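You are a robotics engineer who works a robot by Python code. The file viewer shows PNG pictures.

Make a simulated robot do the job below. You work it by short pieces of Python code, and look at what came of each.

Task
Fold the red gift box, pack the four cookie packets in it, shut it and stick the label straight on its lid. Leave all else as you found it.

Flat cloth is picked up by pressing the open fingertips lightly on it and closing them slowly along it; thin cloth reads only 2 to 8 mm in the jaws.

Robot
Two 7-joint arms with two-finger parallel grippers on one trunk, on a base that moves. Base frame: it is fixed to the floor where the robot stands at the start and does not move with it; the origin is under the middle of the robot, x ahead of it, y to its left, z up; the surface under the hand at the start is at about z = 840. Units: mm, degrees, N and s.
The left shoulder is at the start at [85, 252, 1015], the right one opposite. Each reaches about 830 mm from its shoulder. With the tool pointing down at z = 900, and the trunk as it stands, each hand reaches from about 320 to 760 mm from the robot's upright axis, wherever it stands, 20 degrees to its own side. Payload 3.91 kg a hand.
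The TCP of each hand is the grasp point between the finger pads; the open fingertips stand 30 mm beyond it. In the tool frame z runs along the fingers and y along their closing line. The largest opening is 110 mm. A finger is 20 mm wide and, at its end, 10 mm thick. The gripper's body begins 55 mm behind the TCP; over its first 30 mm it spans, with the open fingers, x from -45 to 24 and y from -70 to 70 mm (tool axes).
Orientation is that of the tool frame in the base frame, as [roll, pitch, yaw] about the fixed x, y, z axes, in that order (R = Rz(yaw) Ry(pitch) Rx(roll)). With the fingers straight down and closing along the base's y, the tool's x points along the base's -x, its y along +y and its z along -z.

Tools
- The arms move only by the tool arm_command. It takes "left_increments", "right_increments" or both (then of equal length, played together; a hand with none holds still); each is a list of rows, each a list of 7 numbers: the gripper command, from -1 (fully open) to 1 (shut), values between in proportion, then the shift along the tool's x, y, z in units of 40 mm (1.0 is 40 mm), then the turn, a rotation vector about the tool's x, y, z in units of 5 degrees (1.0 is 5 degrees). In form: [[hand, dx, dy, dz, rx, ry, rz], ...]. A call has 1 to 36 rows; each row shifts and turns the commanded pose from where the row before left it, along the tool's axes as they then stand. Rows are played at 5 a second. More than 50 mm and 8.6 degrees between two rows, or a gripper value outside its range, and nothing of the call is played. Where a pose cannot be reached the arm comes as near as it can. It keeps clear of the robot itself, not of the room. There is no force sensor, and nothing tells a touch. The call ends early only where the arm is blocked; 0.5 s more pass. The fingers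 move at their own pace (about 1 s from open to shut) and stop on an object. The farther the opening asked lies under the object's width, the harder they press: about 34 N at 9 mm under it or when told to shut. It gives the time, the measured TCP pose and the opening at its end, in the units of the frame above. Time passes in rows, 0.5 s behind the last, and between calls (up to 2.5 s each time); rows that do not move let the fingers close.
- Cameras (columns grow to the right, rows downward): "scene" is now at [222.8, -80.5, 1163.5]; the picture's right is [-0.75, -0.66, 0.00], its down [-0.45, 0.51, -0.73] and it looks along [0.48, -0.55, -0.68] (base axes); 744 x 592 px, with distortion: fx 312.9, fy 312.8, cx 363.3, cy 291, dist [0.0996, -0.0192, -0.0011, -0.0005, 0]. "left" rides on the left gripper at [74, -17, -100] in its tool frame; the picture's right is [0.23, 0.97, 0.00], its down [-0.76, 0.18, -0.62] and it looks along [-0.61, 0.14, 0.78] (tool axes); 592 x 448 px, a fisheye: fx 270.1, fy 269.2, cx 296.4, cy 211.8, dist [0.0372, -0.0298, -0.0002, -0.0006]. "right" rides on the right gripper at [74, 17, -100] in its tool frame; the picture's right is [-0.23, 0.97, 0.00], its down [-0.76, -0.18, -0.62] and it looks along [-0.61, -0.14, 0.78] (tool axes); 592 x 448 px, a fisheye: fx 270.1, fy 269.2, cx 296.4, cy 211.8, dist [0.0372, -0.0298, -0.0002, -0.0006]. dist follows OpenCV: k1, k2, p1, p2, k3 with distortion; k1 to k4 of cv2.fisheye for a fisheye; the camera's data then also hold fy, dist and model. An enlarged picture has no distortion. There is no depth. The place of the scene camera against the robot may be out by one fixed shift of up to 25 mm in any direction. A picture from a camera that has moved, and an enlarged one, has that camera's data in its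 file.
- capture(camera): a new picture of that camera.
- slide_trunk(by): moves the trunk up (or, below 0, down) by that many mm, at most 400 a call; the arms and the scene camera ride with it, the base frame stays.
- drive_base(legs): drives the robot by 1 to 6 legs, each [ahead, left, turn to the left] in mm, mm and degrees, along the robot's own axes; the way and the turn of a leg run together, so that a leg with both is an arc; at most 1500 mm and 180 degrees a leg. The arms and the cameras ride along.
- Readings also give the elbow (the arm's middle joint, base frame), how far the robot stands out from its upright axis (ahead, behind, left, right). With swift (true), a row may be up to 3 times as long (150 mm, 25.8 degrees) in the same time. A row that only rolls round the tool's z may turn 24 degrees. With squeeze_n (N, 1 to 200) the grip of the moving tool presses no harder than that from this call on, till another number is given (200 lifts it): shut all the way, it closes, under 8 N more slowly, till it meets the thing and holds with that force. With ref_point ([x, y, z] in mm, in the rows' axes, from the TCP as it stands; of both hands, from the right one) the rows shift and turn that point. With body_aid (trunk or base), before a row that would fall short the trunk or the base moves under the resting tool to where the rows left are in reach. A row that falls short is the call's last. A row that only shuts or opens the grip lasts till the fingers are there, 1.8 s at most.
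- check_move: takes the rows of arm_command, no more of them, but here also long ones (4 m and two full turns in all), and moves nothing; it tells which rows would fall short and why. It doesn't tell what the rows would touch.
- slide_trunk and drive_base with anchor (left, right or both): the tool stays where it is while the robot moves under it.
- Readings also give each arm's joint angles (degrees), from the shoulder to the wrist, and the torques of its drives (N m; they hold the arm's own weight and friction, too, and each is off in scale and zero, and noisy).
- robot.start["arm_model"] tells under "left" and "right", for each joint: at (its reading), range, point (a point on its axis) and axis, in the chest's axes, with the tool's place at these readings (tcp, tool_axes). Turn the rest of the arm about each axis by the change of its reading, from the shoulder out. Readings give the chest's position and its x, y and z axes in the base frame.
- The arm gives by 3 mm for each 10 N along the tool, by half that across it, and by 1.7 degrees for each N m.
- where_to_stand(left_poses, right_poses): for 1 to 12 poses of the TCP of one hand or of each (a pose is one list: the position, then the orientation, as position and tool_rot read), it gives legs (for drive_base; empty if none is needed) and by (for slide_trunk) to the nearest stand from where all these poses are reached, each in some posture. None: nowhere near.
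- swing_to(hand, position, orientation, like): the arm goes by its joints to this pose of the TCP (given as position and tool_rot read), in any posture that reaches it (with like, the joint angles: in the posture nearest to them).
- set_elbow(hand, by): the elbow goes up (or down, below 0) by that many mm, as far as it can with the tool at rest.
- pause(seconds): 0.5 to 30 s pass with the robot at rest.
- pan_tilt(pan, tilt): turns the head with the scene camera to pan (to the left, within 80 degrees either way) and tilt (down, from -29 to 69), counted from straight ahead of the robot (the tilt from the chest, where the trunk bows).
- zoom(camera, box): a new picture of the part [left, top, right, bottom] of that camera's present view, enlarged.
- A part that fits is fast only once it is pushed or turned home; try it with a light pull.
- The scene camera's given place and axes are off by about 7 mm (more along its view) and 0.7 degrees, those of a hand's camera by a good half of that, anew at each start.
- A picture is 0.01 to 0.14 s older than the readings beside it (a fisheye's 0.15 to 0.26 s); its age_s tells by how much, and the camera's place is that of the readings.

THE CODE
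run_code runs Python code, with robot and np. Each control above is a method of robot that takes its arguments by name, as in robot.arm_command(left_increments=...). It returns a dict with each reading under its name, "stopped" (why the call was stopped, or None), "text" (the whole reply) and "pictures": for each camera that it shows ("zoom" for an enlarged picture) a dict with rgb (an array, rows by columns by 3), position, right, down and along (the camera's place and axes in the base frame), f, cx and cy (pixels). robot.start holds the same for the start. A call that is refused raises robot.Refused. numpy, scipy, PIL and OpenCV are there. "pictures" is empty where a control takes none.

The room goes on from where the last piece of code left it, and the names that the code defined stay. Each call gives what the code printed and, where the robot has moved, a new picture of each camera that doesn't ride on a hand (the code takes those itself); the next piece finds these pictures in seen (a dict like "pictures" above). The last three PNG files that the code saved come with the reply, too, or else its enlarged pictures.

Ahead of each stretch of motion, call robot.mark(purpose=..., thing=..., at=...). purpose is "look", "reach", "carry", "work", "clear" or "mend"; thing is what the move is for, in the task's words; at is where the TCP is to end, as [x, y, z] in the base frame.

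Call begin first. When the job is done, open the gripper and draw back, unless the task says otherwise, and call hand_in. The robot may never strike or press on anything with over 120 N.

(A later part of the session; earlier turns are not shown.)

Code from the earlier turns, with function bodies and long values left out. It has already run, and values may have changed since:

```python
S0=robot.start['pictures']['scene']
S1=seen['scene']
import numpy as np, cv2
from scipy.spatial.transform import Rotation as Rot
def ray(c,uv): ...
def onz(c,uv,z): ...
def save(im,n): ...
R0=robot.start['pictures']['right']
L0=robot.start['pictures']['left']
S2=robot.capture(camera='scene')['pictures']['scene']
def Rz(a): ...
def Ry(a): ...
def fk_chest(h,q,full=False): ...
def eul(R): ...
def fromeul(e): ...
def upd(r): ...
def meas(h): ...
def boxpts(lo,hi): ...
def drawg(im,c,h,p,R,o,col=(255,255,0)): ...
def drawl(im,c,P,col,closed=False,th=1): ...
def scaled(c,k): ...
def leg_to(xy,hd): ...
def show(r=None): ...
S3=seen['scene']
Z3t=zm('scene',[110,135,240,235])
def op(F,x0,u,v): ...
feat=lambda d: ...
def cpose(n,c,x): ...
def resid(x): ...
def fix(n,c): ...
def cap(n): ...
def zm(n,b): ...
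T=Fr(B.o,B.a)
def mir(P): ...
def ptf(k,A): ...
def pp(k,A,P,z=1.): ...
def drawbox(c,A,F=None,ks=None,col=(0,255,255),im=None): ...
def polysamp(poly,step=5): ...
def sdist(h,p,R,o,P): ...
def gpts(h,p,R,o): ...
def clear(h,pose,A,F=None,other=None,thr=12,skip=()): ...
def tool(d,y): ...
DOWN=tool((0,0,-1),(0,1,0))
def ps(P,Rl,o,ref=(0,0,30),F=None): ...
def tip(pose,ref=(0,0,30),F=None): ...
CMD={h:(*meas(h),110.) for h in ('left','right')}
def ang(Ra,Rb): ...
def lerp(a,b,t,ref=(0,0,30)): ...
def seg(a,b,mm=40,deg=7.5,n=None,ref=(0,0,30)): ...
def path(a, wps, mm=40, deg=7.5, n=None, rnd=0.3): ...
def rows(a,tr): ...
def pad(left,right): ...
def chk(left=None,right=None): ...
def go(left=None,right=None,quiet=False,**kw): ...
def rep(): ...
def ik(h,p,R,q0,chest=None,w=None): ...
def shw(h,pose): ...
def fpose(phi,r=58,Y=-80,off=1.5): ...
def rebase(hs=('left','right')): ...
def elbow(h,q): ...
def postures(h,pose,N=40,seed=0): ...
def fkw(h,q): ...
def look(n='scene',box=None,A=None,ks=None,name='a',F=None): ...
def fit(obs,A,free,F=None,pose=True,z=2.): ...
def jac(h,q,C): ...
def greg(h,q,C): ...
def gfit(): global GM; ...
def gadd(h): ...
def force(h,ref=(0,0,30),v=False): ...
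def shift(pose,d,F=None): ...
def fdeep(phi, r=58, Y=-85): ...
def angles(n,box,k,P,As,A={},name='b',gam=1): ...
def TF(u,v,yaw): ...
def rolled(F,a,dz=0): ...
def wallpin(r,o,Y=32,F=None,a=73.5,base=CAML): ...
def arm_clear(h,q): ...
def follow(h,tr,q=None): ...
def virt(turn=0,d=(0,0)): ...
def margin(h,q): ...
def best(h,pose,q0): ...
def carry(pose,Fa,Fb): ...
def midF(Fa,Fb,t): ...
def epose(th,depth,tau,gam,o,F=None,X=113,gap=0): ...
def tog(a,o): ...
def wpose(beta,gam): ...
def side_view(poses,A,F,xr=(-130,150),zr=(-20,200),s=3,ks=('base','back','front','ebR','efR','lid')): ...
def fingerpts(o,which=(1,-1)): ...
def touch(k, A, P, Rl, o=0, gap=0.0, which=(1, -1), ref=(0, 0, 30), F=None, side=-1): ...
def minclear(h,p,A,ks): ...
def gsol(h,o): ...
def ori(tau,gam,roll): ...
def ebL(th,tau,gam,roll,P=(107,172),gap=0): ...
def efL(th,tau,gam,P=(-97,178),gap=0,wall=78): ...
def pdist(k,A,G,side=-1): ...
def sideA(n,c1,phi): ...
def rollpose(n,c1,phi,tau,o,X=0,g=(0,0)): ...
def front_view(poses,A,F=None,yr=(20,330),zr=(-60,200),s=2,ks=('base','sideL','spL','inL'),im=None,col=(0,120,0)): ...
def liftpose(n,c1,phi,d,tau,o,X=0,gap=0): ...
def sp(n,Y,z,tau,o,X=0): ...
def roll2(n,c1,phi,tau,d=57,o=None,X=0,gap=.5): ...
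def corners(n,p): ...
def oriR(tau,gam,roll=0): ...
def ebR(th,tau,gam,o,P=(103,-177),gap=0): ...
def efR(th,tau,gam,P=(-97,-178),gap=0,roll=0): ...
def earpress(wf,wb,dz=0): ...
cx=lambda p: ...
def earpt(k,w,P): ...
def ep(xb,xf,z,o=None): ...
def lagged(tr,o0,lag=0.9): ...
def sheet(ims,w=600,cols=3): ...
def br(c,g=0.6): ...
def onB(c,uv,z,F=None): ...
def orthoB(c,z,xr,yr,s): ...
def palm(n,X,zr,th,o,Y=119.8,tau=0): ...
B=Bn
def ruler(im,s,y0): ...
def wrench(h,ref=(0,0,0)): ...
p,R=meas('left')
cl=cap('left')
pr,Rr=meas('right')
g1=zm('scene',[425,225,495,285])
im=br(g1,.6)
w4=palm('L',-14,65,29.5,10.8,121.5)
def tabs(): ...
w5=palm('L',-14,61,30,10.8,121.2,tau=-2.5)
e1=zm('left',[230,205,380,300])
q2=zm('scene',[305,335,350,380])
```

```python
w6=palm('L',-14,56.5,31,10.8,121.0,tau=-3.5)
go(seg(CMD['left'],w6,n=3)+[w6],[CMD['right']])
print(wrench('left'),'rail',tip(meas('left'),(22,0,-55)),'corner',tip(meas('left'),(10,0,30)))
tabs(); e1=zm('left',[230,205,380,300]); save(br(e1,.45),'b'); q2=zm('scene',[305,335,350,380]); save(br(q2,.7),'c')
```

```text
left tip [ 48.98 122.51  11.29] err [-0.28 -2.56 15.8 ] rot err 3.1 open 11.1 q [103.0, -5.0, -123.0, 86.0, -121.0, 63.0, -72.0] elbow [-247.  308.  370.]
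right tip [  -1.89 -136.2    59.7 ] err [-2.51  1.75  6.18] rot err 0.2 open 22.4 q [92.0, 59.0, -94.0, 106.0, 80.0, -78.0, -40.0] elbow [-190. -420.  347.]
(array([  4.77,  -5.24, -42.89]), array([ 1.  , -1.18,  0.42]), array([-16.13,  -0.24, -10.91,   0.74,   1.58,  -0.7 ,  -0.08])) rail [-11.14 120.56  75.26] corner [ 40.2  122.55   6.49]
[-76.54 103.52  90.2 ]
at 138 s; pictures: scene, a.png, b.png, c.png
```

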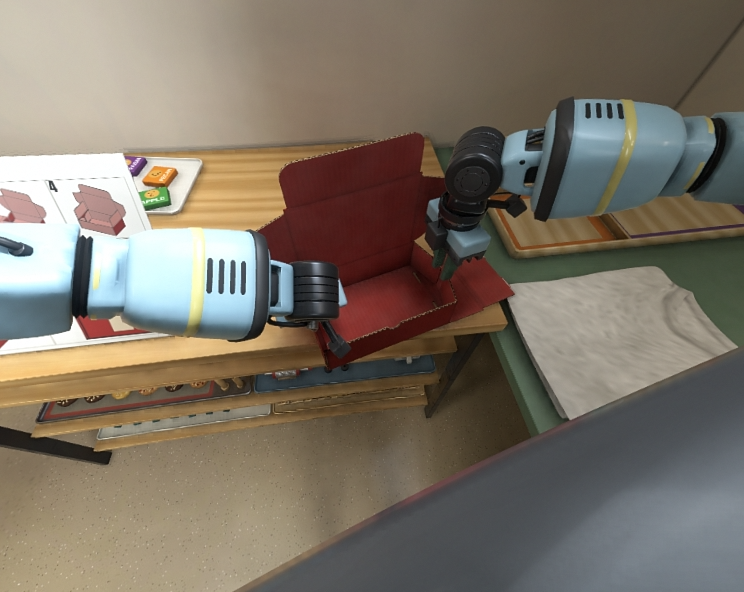

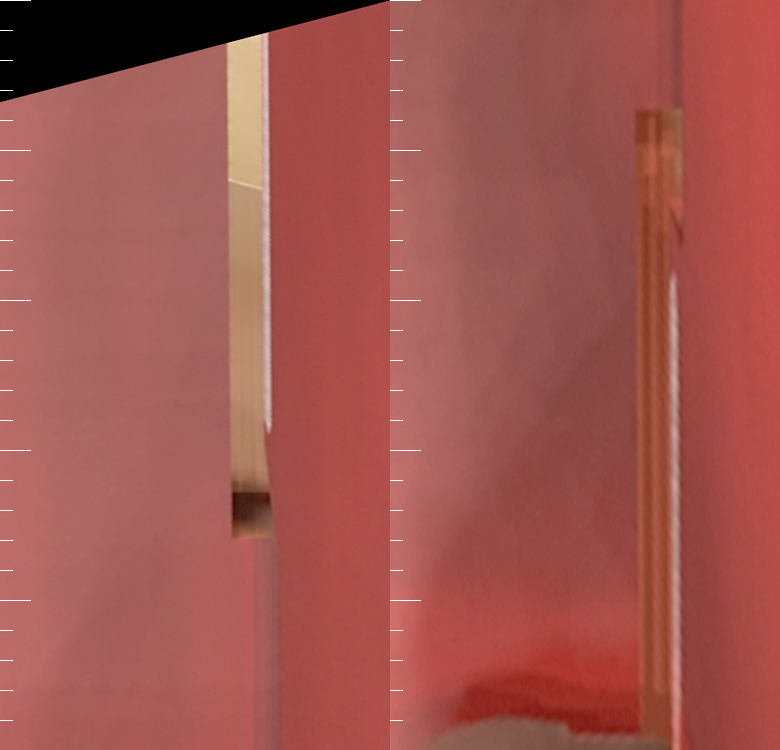

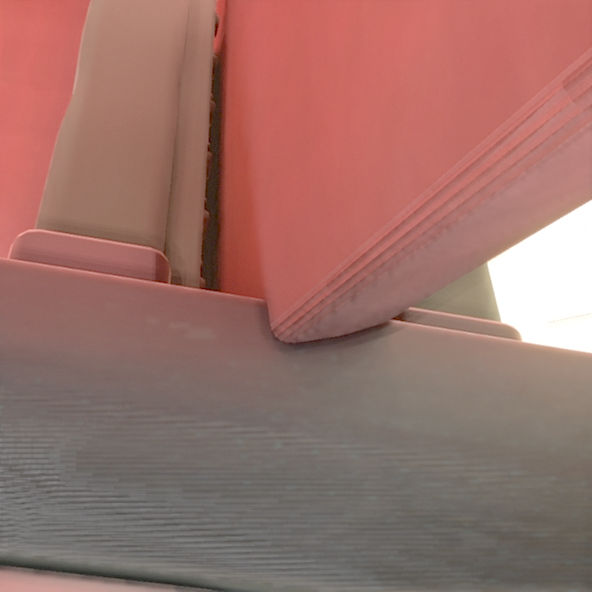

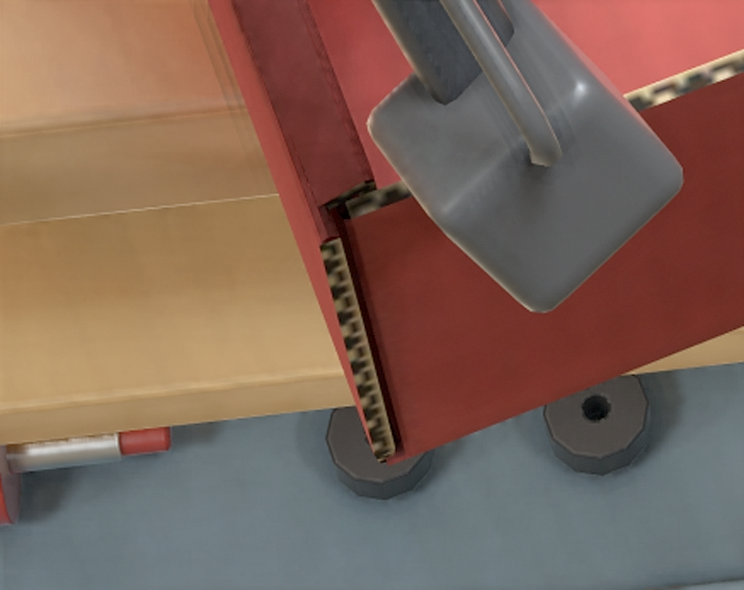

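```python
w7=palm('L',-14,58,30.5,20,121.0,tau=-1.5)
go([tog(CMD['left'],15),tog(CMD['left'],20),w7,w7],[CMD['right']])
print(wrench('left'),'rail',tip(meas('left'),(22,0,-55)),'corner',tip(meas('left'),(10,0,30)))
tabs(); e1=zm('left',[230,100,380,300]); save(br(e1,.45),'b'); q2=zm('scene',[305,335,350,380]); save(br(q2,.7),'c')
```

```text
left tip [ 48.63 121.62  11.11] err [-0.22 -1.14 14.69] rot err 2.3 open 19.8 q [103.0, -5.0, -123.0, 86.0, -121.0, 63.0, -72.0] elbow [-247.  310.  372.]
right tip [  -1.79 -136.2    59.7 ] err [-2.41  1.75  6.18] rot err 0.2 open 22.4 q [92.0, 59.0, -94.0, 106.0, 80.0, -78.0, -40.0] elbow [-190. -420.  347.]
(array([  4.72,  -3.75, -39.92]), array([-0.18, -1.31, -0.34]), array([-14.89,  -0.22,  -9.5 ,   0.86,   0.87,  -1.51,  -0.2 ])) rail [-11.14 120.62  75.42] corner [ 39.84 121.58   6.36]
[-76.14 102.65  90.97]
at 139 s; pictures: scene, a.png, b.png, c.png
```

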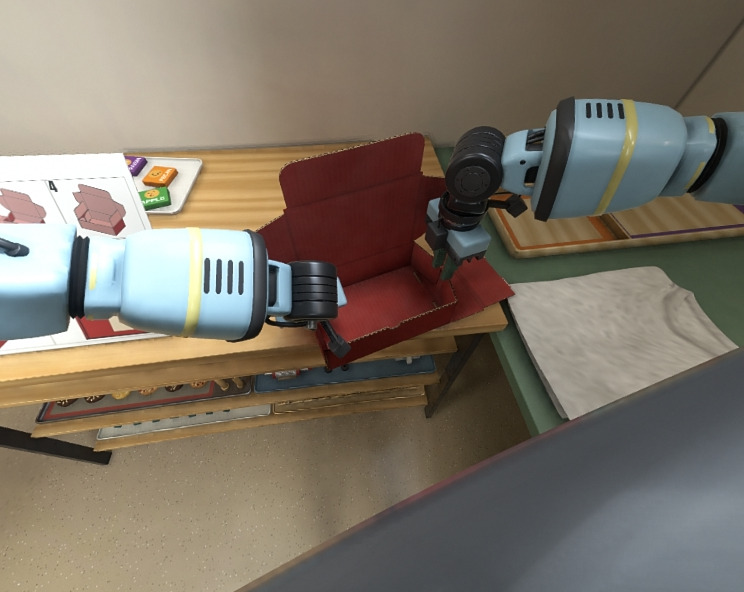

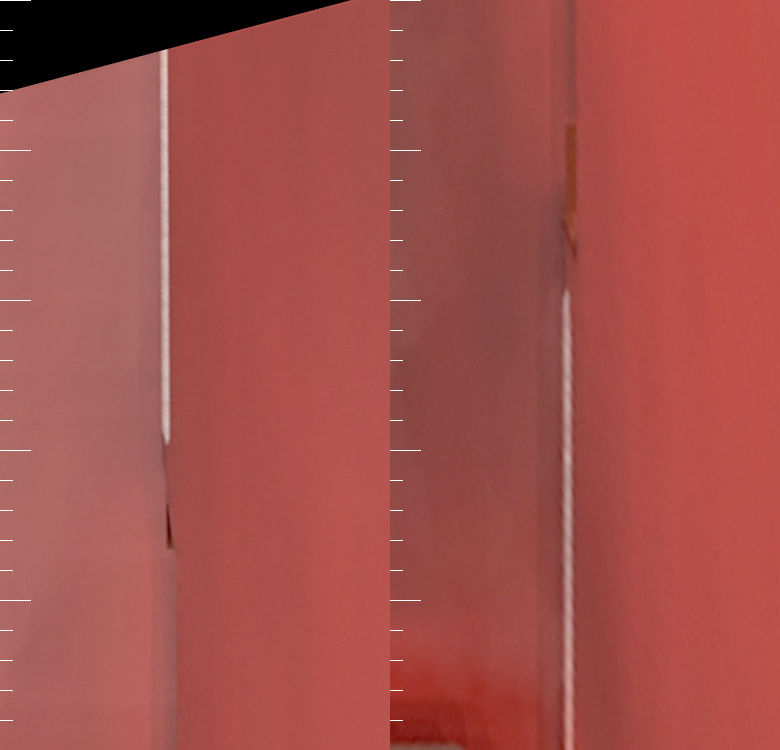

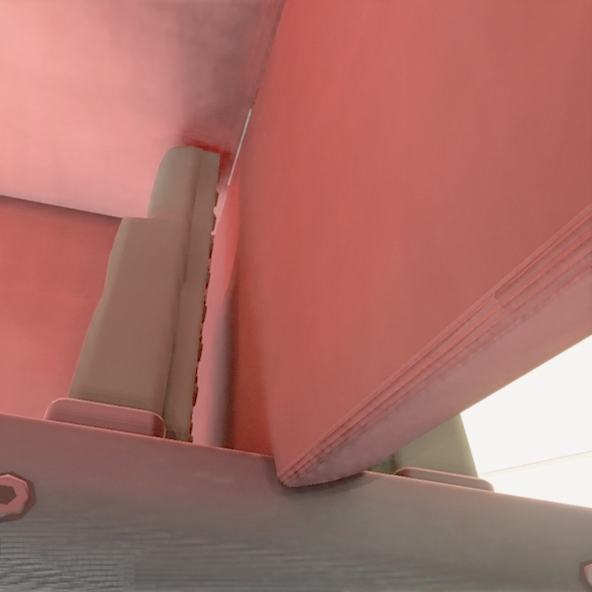

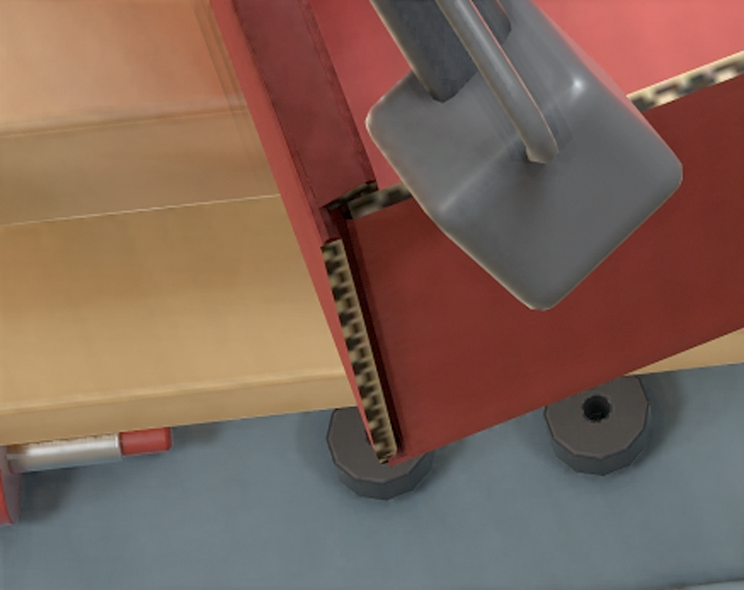

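```python
w8=palm('L',-14,84,28.5,22,121.0,tau=0)
go(seg(CMD['left'],w8,n=5),[CMD['right']])
print(wrench('left'),'rail',tip(meas('left'),(22,0,-55)),'corner',tip(meas('left'),(10,0,30)))
tabs(); e1=zm('left',[230,100,380,300]); save(br(e1,.45),'b'); q2=zm('scene',[305,335,350,380]); save(br(q2,.7),'c')
```

```text
left tip [ 48.21 120.32  20.26] err [ 0.52 -0.8  -0.52] rot err 0.3 open 20.6 q [104.0, -4.0, -122.0, 88.0, -121.0, 63.0, -71.0] elbow [-248.  312.  376.]
right tip [  -1.66 -137.6    61.1 ] err [-2.22  0.34  7.58] rot err 0.2 open 22.5 q [92.0, 59.0, -94.0, 107.0, 80.0, -78.0, -40.0] elbow [-190. -420.  347.]
(array([ 3.97,  3.1 , -6.47]), array([-0.45,  0.32, -0.56]), array([-1.6 ,  1.91, -2.62, -0.73,  0.07, -0.16, -0.27])) rail [-11.79 120.04  84.36] corner [ 39.43 120.34  15.47]
[-77.73 103.26 101.16]
at 141 s; pictures: scene, a.png, b.png, c.png
```

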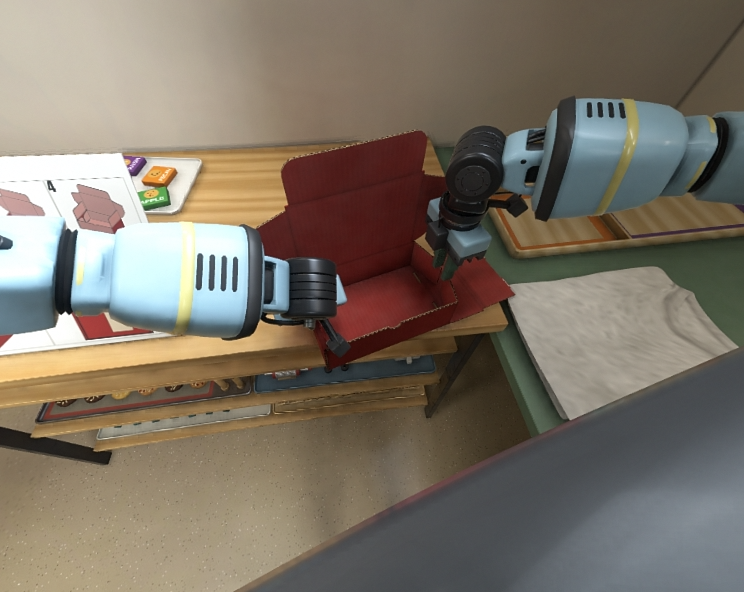

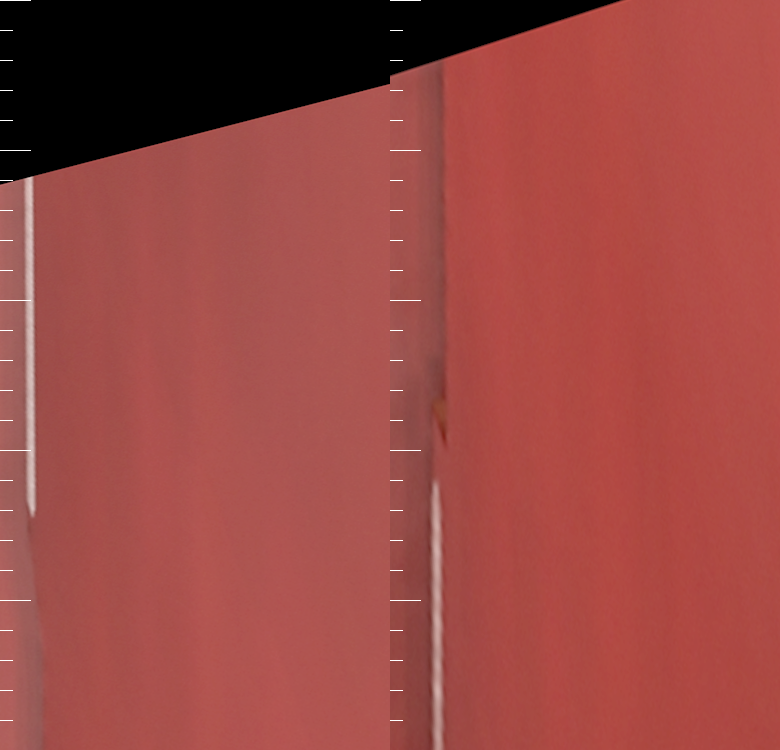

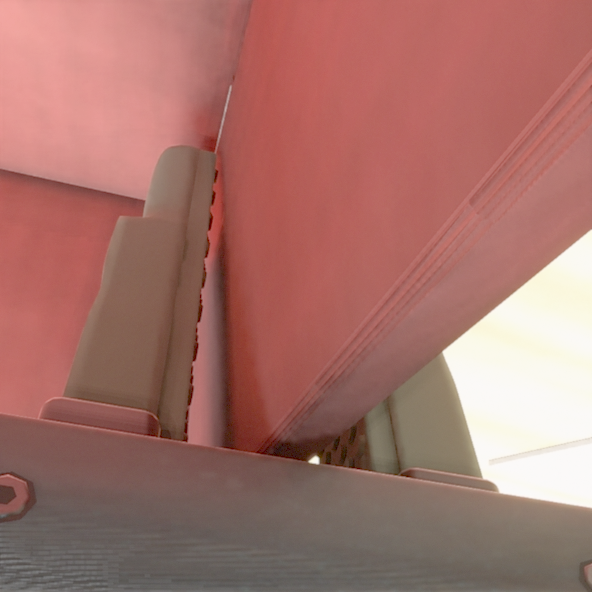

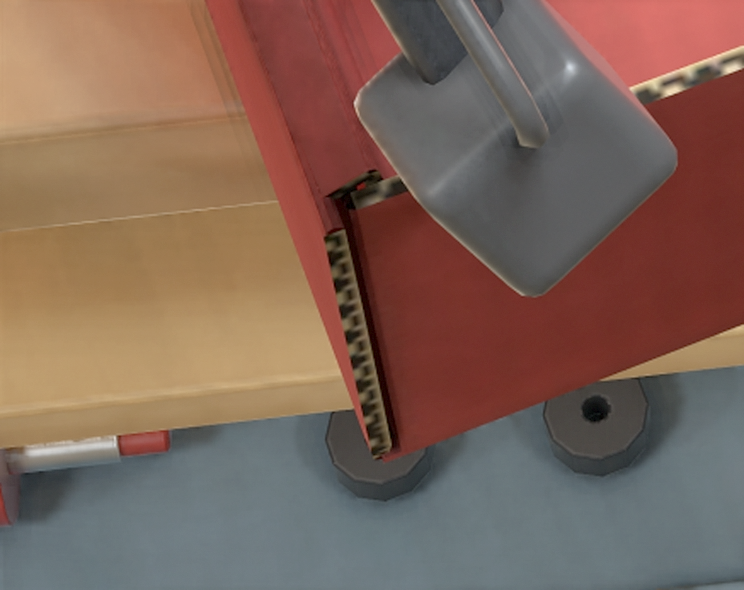

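```python
wa=palm('L',-14,77,29,10.8,121.0,tau=-2); wb=palm('L',-14,61,30,10.8,121.0,tau=-2.5)
R0c=CMD['right']; R1c=shift(R0c,[0,0,8])
trL=seg(CMD['left'],wa,n=3)+seg(wa,wb,n=4)+[wb]
go(trL,seg(R0c,R1c,n=3))
print(wrench('left')[:2],force('right'),'rail',tip(meas('left'),(22,0,-55)),'corner',tip(meas('left'),(10,0,30)))
tabs(); e1=zm('left',[230,205,380,300]); save(br(e1,.45),'b'); q2=zm('scene',[305,335,350,380]); save(br(q2,.7),'c')
```

```text
left tip [ 48.17 122.11  10.5 ] err [-0.3  -2.4  11.49] rot err 1.8 open 11.6 q [102.0, -6.0, -123.0, 85.0, -120.0, 64.0, -72.0] elbow [-249.  307.  370.]
right tip [  -1.79 -136.55   63.2 ] err [-2.41  1.35  1.68] rot err 0.3 open 22.9 q [92.0, 59.0, -94.0, 107.0, 80.0, -78.0, -40.0] elbow [-192. -418.  351.]
(array([  7.07,   1.21, -37.41]), array([-0.02, -0.66, -0.59])) [-2.99  0.62 -1.23] rail [-11.46 118.89  74.87] corner [ 39.37 122.07   5.76]
[-77.29  99.43  89.7 ]
at 143 s; pictures: scene, a.png, b.png, c.png
```

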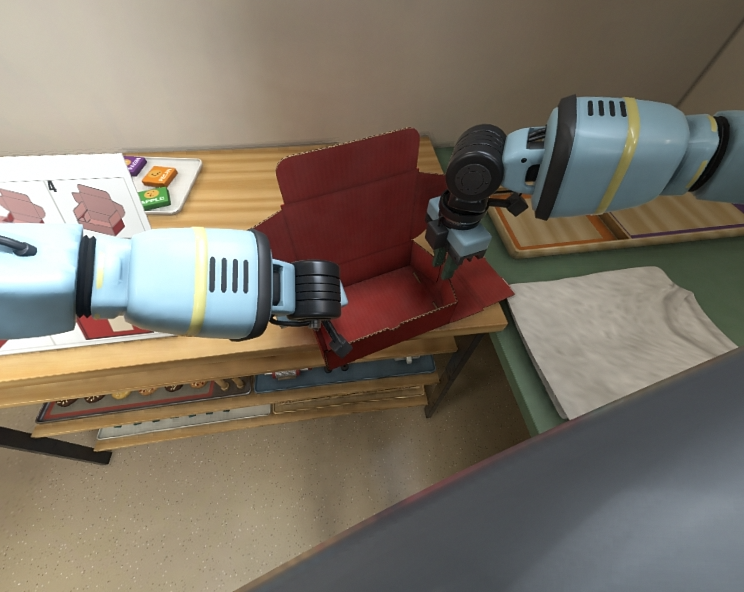

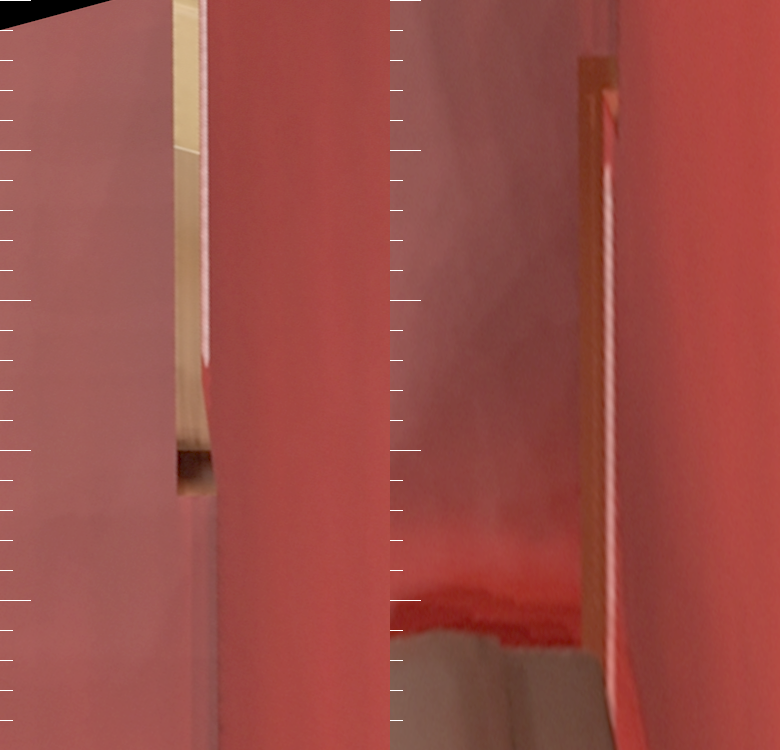

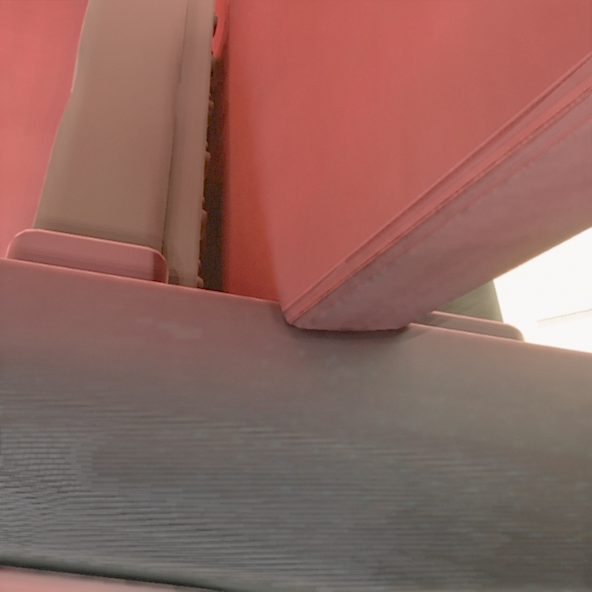

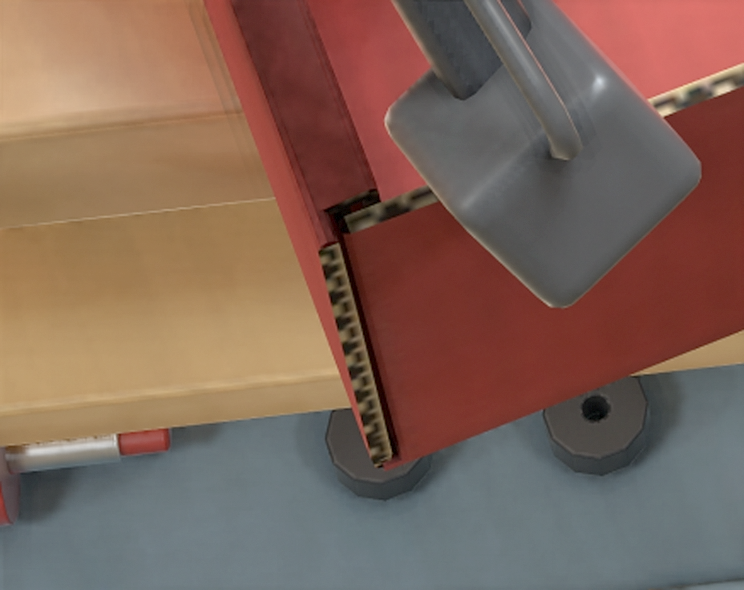

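```python
w7=palm('L',-14,61,30,24,121.0,tau=-1); w8=palm('L',-14,84,28.5,28,121.0,tau=0)
go([tog(CMD['left'],18),w7,w7]+seg(w7,w8,n=5),[CMD['right']])
print(wrench('left')[:2],'rail',tip(meas('left'),(22,0,-55)),'corner',tip(meas('left'),(10,0,30)))
tabs(); e1=zm('left',[230,100,380,300]); save(br(e1,.45),'b'); q2=zm('scene',[305,335,350,380]); save(br(q2,.7),'c')
```

```text
left tip [ 47.47 119.72  17.49] err [-0.09 -1.29 -3.22] rot err 0.2 open 28.4 q [104.0, -4.0, -122.0, 88.0, -121.0, 63.0, -71.0] elbow [-250.  312.  377.]
right tip [  -1.45 -136.65   63.4 ] err [-2.01  1.24  1.88] rot err 0.3 open 22.9 q [92.0, 59.0, -94.0, 107.0, 80.0, -78.0, -40.0] elbow [-191. -421.  351.]
(array([ 6.34, -2.06, -7.27]), array([ 0.44,  0.74, -0.09])) rail [-12.2  119.67  81.9 ] corner [ 38.66 119.71  12.74]
[-77.92 103.28 100.15]
at 146 s; pictures: scene, a.png, b.png, c.png
```

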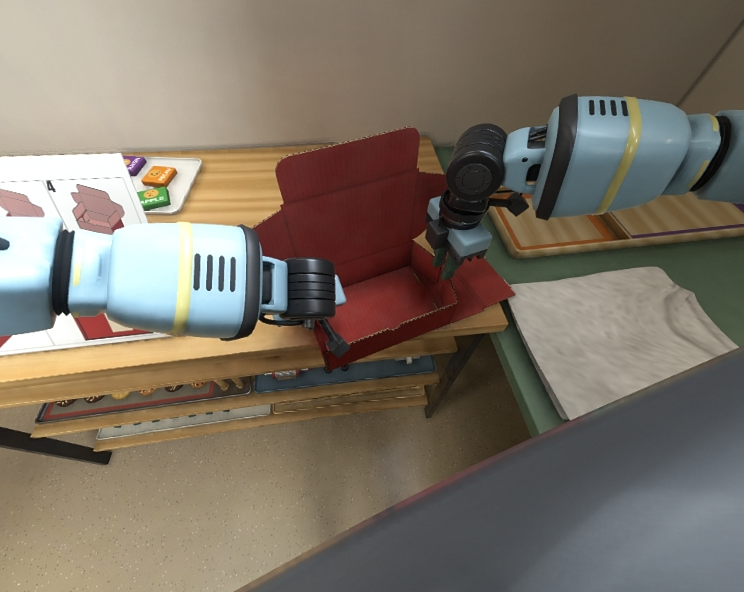

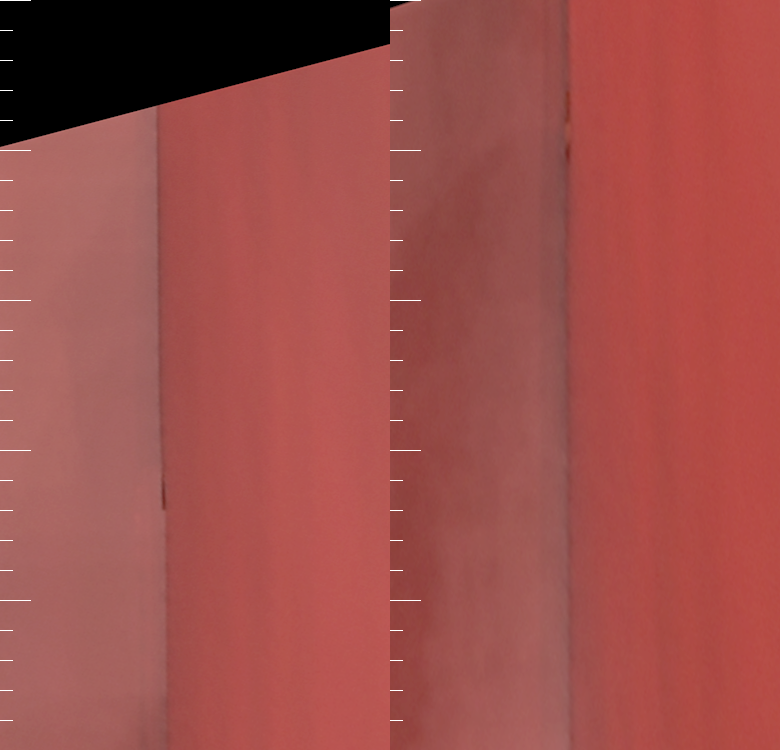

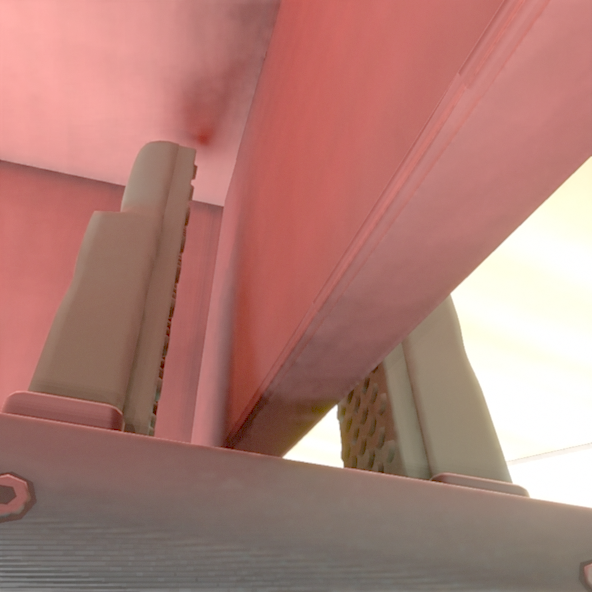

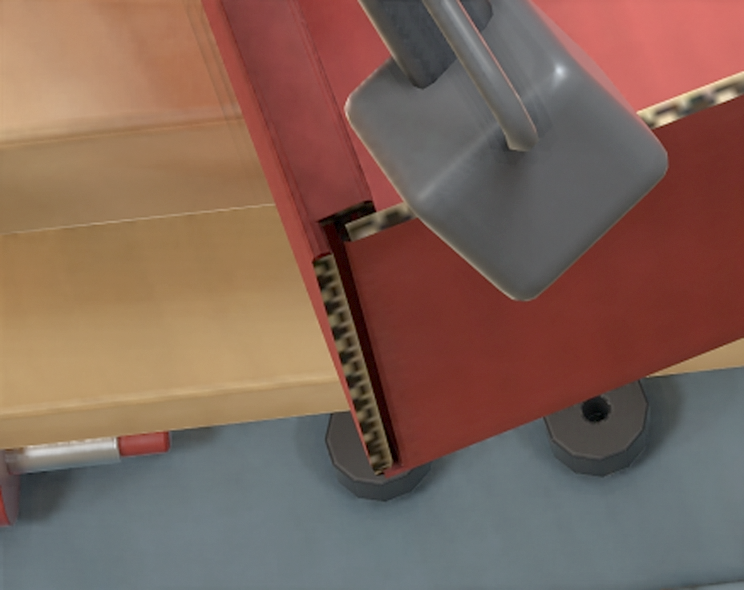

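```python
tz=zm('scene',[115,145,210,220]); save(br(tz,.9),'a')
print(T.l(tz['position']),T.l(Z3t['position']),Z3t['rgb'].shape)
save(Z3t['rgb'],'b')
save(sheet([x['rgb'] for x in (S0,S1,S2,S3,L0,R0)]),'c')
for k in ['S0','S1','S2','S3','L0','R0','L3','R3']: print(k,T.l(globals()[k]['position']))
```

```text
[-390.26   25.19  530.98] [-329.56   26.05  444.6 ] (590, 744, 3)
S0 [-306.33  215.54  322.9 ]
S1 [-291.45  323.55  338.  ]
S2 [-337.18  205.15  301.6 ]
S3 [-329.56   26.05  444.6 ]
L0 [-130.97  285.02  320.9 ]
R0 [-132.71 -116.6   326.5 ]
L3 [-129.84  -33.17  450.6 ]
R3 [-237.12 -422.15  456.7 ]
at 146 s; pictures: a.png, b.png, c.png
```

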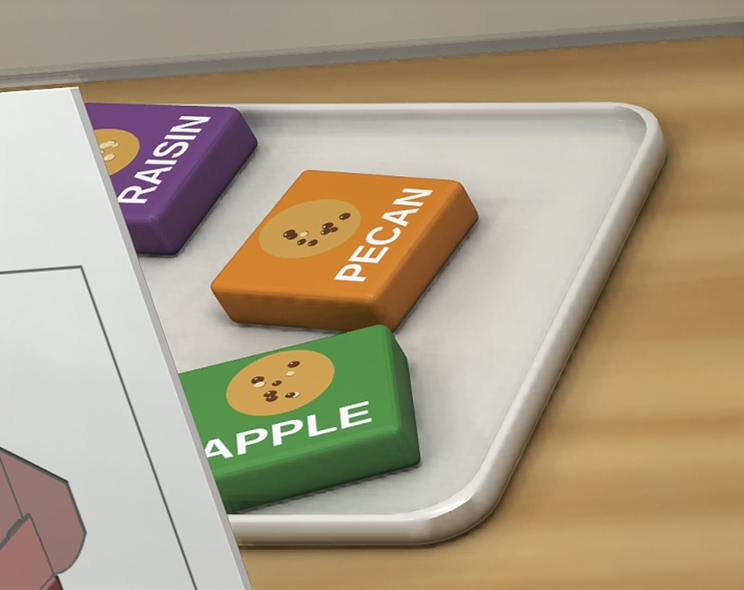

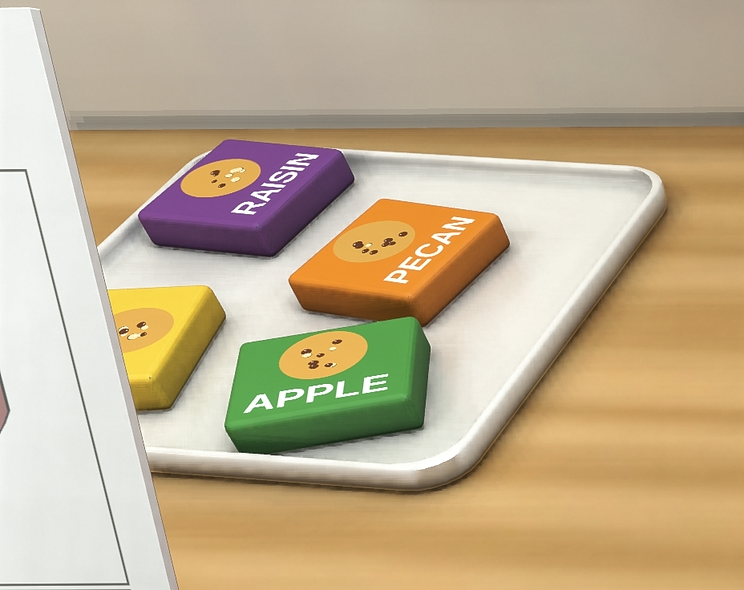

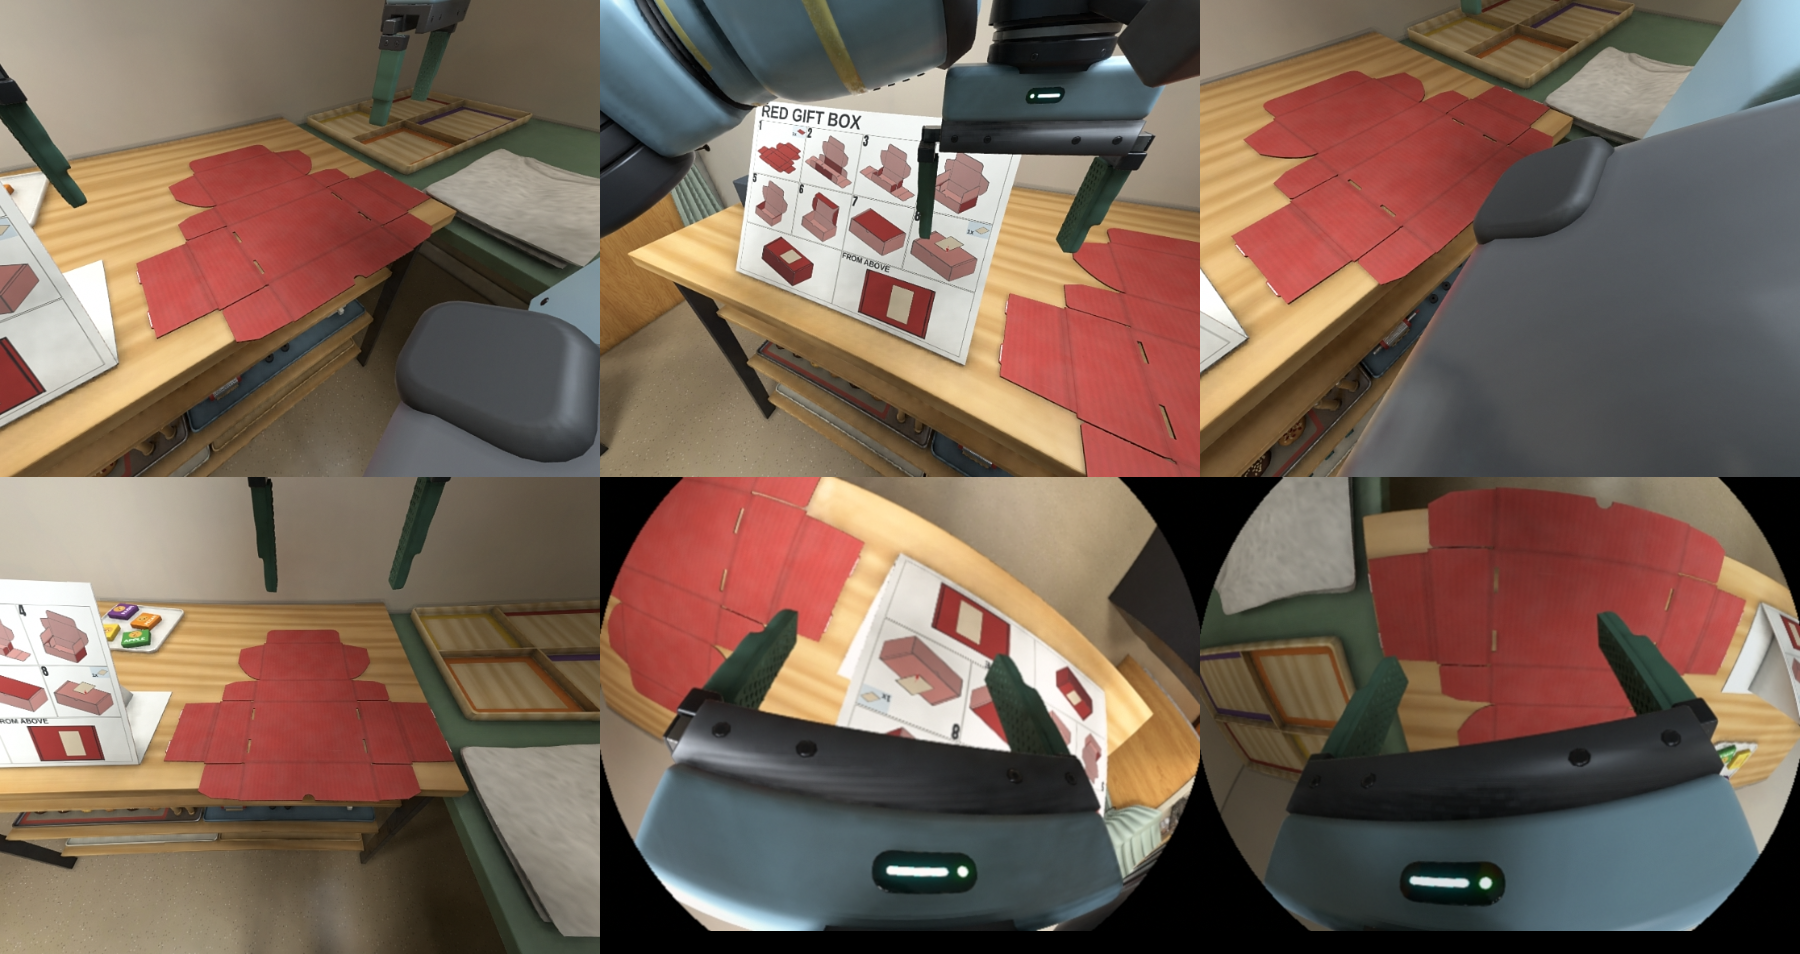

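```python
def onT(c,uv,z): return T.l(onz(c,uv,T.o[2]+z))
PK={'pecan':[(379,198),(497,213),(413,297),(289,280)],'raisin':[(222,139),(342,150),(260,228),(138,214)],'apple':[(241,344),(421,316),(408,399),(224,427)]}
for z in (15,20,25):
    print('z',z)
    for k,v in PK.items():
        P=onT(Z3t,v,z)[:,:2]; print(k,P.mean(0).round(),[round(float(np.linalg.norm(P[i]-P[(i+1)%4])),1) for i in range(4)],[round(float(np.degrees(np.arctan2(*(P[(i+1)%4]-P[i])[::-1]))),1) for i in range(4)])
    P=onT(tz,[(303,170),(460,180),(371,300),(211,284)],z)[:,:2]; print('tz pecan',P.mean(0).round(),[round(float(np.linalg.norm(P[i]-P[(i+1)%4])),1) for i in range(4)])
print('yellow',onT(Z3t,[(211,285),(150,377),(108,288)],20))
print('bottom',onT(Z3t,[(510,242),(430,326),(303,308)],3),onT(Z3t,[(497,213),(413,297),(289,280)],20))
print('tray',onT(Z3t,[(650,170),(455,470),(200,155)],12))
```

```text
z 15
pecan [394. 472.] [56.4, 65.8, 56.8, 65.6] [-102.5, 168.5, 77.3, -11.9]
raisin [446. 558.] [58.5, 65.9, 57.9, 64.3] [-99.6, 171.1, 78.8, -8.3]
apple [304. 467.] [67.2, 58.2, 65.5, 56.8] [-73.0, -165.3, 105.8, 16.4]
tz pecan [398. 471.] [56.6, 65.4, 56.7, 62.8]
z 20
pecan [386. 466.] [55.8, 65.0, 56.1, 64.9] [-102.5, 168.5, 77.3, -11.9]
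raisin [437. 551.] [57.8, 65.2, 57.2, 63.6] [-99.6, 171.1, 78.8, -8.3]
apple [297. 462.] [66.4, 57.5, 64.7, 56.1] [-73.0, -165.3, 105.8, 16.4]
tz pecan [391. 467.] [56.0, 64.8, 56.2, 62.2]
z 25
pecan [377. 461.] [55.1, 64.3, 55.5, 64.1] [-102.5, 168.5, 77.3, -11.9]
raisin [428. 545.] [57.1, 64.4, 56.6, 62.8] [-99.6, 171.1, 78.8, -8.3]
apple [290. 457.] [65.6, 56.8, 64.0, 55.5] [-73.0, -165.3, 105.8, 16.4]
tz pecan [383. 462.] [55.5, 64.1, 55.6, 61.6]
yellow [[356.39 530.44  20.  ]
 [292.76 526.91  20.  ]
 [354.21 571.15  20.  ]]
bottom [[417.41 435.48   3.  ]
 [353.46 447.8    3.  ]
 [366.62 505.13   3.  ]] [[411.42 432.54  20.  ]
 [347.68 445.55  20.  ]
 [360.05 500.3   20.  ]]
tray [[461.4  384.02  12.  ]
 [245.61 397.2   12.  ]
 [474.47 589.34  12.  ]]
at 146 s; pictures: none, as the robot has not moved
```

```python
def rpy(R): return np.degrees(Rot.from_matrix(R).as_euler('xyz')).round(1).tolist()
def P6(pose): return pose[0].round(1).tolist()+rpy(pose[1])
print(robot.start['text'][:1500])
for name,uv in (('apple',(293,459)),('raisin',(432,547))):
  for th in (0,30):
    pose=ps([uv[0],uv[1],6],Rz(20)@Ry(-th)@DOWN,70,F=T)
    r=robot.where_to_stand(left_poses=[P6(pose)])
    print(name,th,r['text'])
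```

```text
clock: 0.0
left_position: [483.3, -42.4, 1061.7]
left_tool_rot: [180.0, 0.0, -179.9]
left_opening: 110.1
left_joint angles: [143.5, 0.9, -72.1, 73.7, -76.1, 111.9, -101.6]
left_joint torques: [17.94, 3.54, 3.45, -1.35, 0.13, -0.27, -0.31]
left_elbow: [396.9, 228.0, 1127.5]
right_position: [376.9, -465.2, 1066.2]
right_tool_rot: [-180.0, 0.1, 180.0]
right_opening: 110.2
right_joint angles: [41.3, 113.4, 18.5, 105.9, 120.4, -105.7, 22.7]
right_joint torques: [7.78, 16.28, 4.84, -3.03, 0.13, -0.11, -0.02]
right_elbow: [96.4, -553.7, 1157.1]
trunk travel left (down, up): [-275.0, 239.0]
robot x, y, heading: [2.3, -0.2, 0.1]
stands out: [528.0, 319.0, 315.0, 629.0]
chest position: [68.6, -0.5, 1026.9]
chest axes: [[0.82, 0.0, -0.5723], [0.0, 1.0, 0.0], [0.5723, 0.0, 0.82]]
head pan, tilt: [-48.6, 42.8]
apple 0 legs: [[150.0, 75.0, 0.0], [0.0, 0.0, -60.0]]
by: -200.0
apple 30 legs: [[150.0, 0.0, 0.0], [0.0, 0.0, -15.0]]
by: -200.0
raisin 0 legs: [[300.0, 450.0, 0.0], [0.0, 0.0, -90.0]]
by: -100.0
raisin 30 legs: [[225.0, 225.0, 0.0], [0.0, 0.0, -60.0]]
by: -100.0
at 146 s; pictures: scene
```

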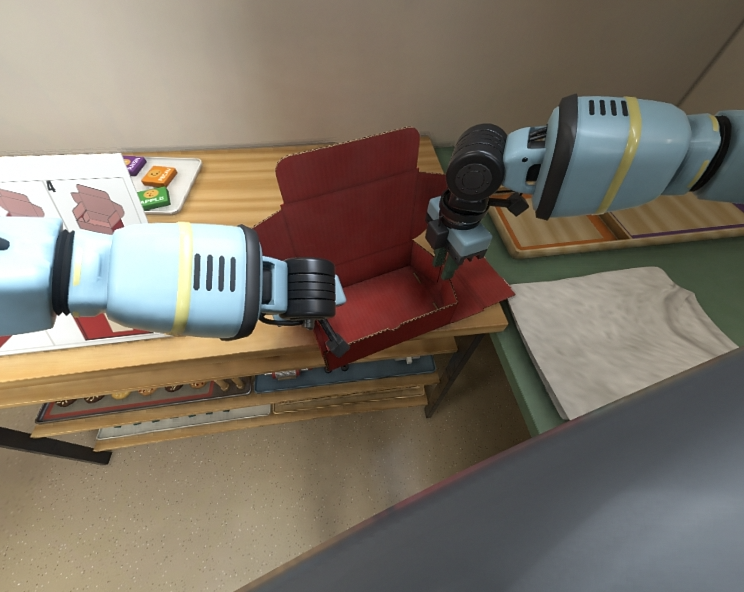

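```python
s1=zm('scene',[250,120,530,385]); s2=zm('scene',[390,250,520,350]); q2=zm('scene',[290,300,380,385])
save(br(s1,.7),'a'); save(br(s2,.7),'b'); save(br(q2,.7),'c')
```

```text
at 146 s; pictures: a.png, b.png, c.png
```

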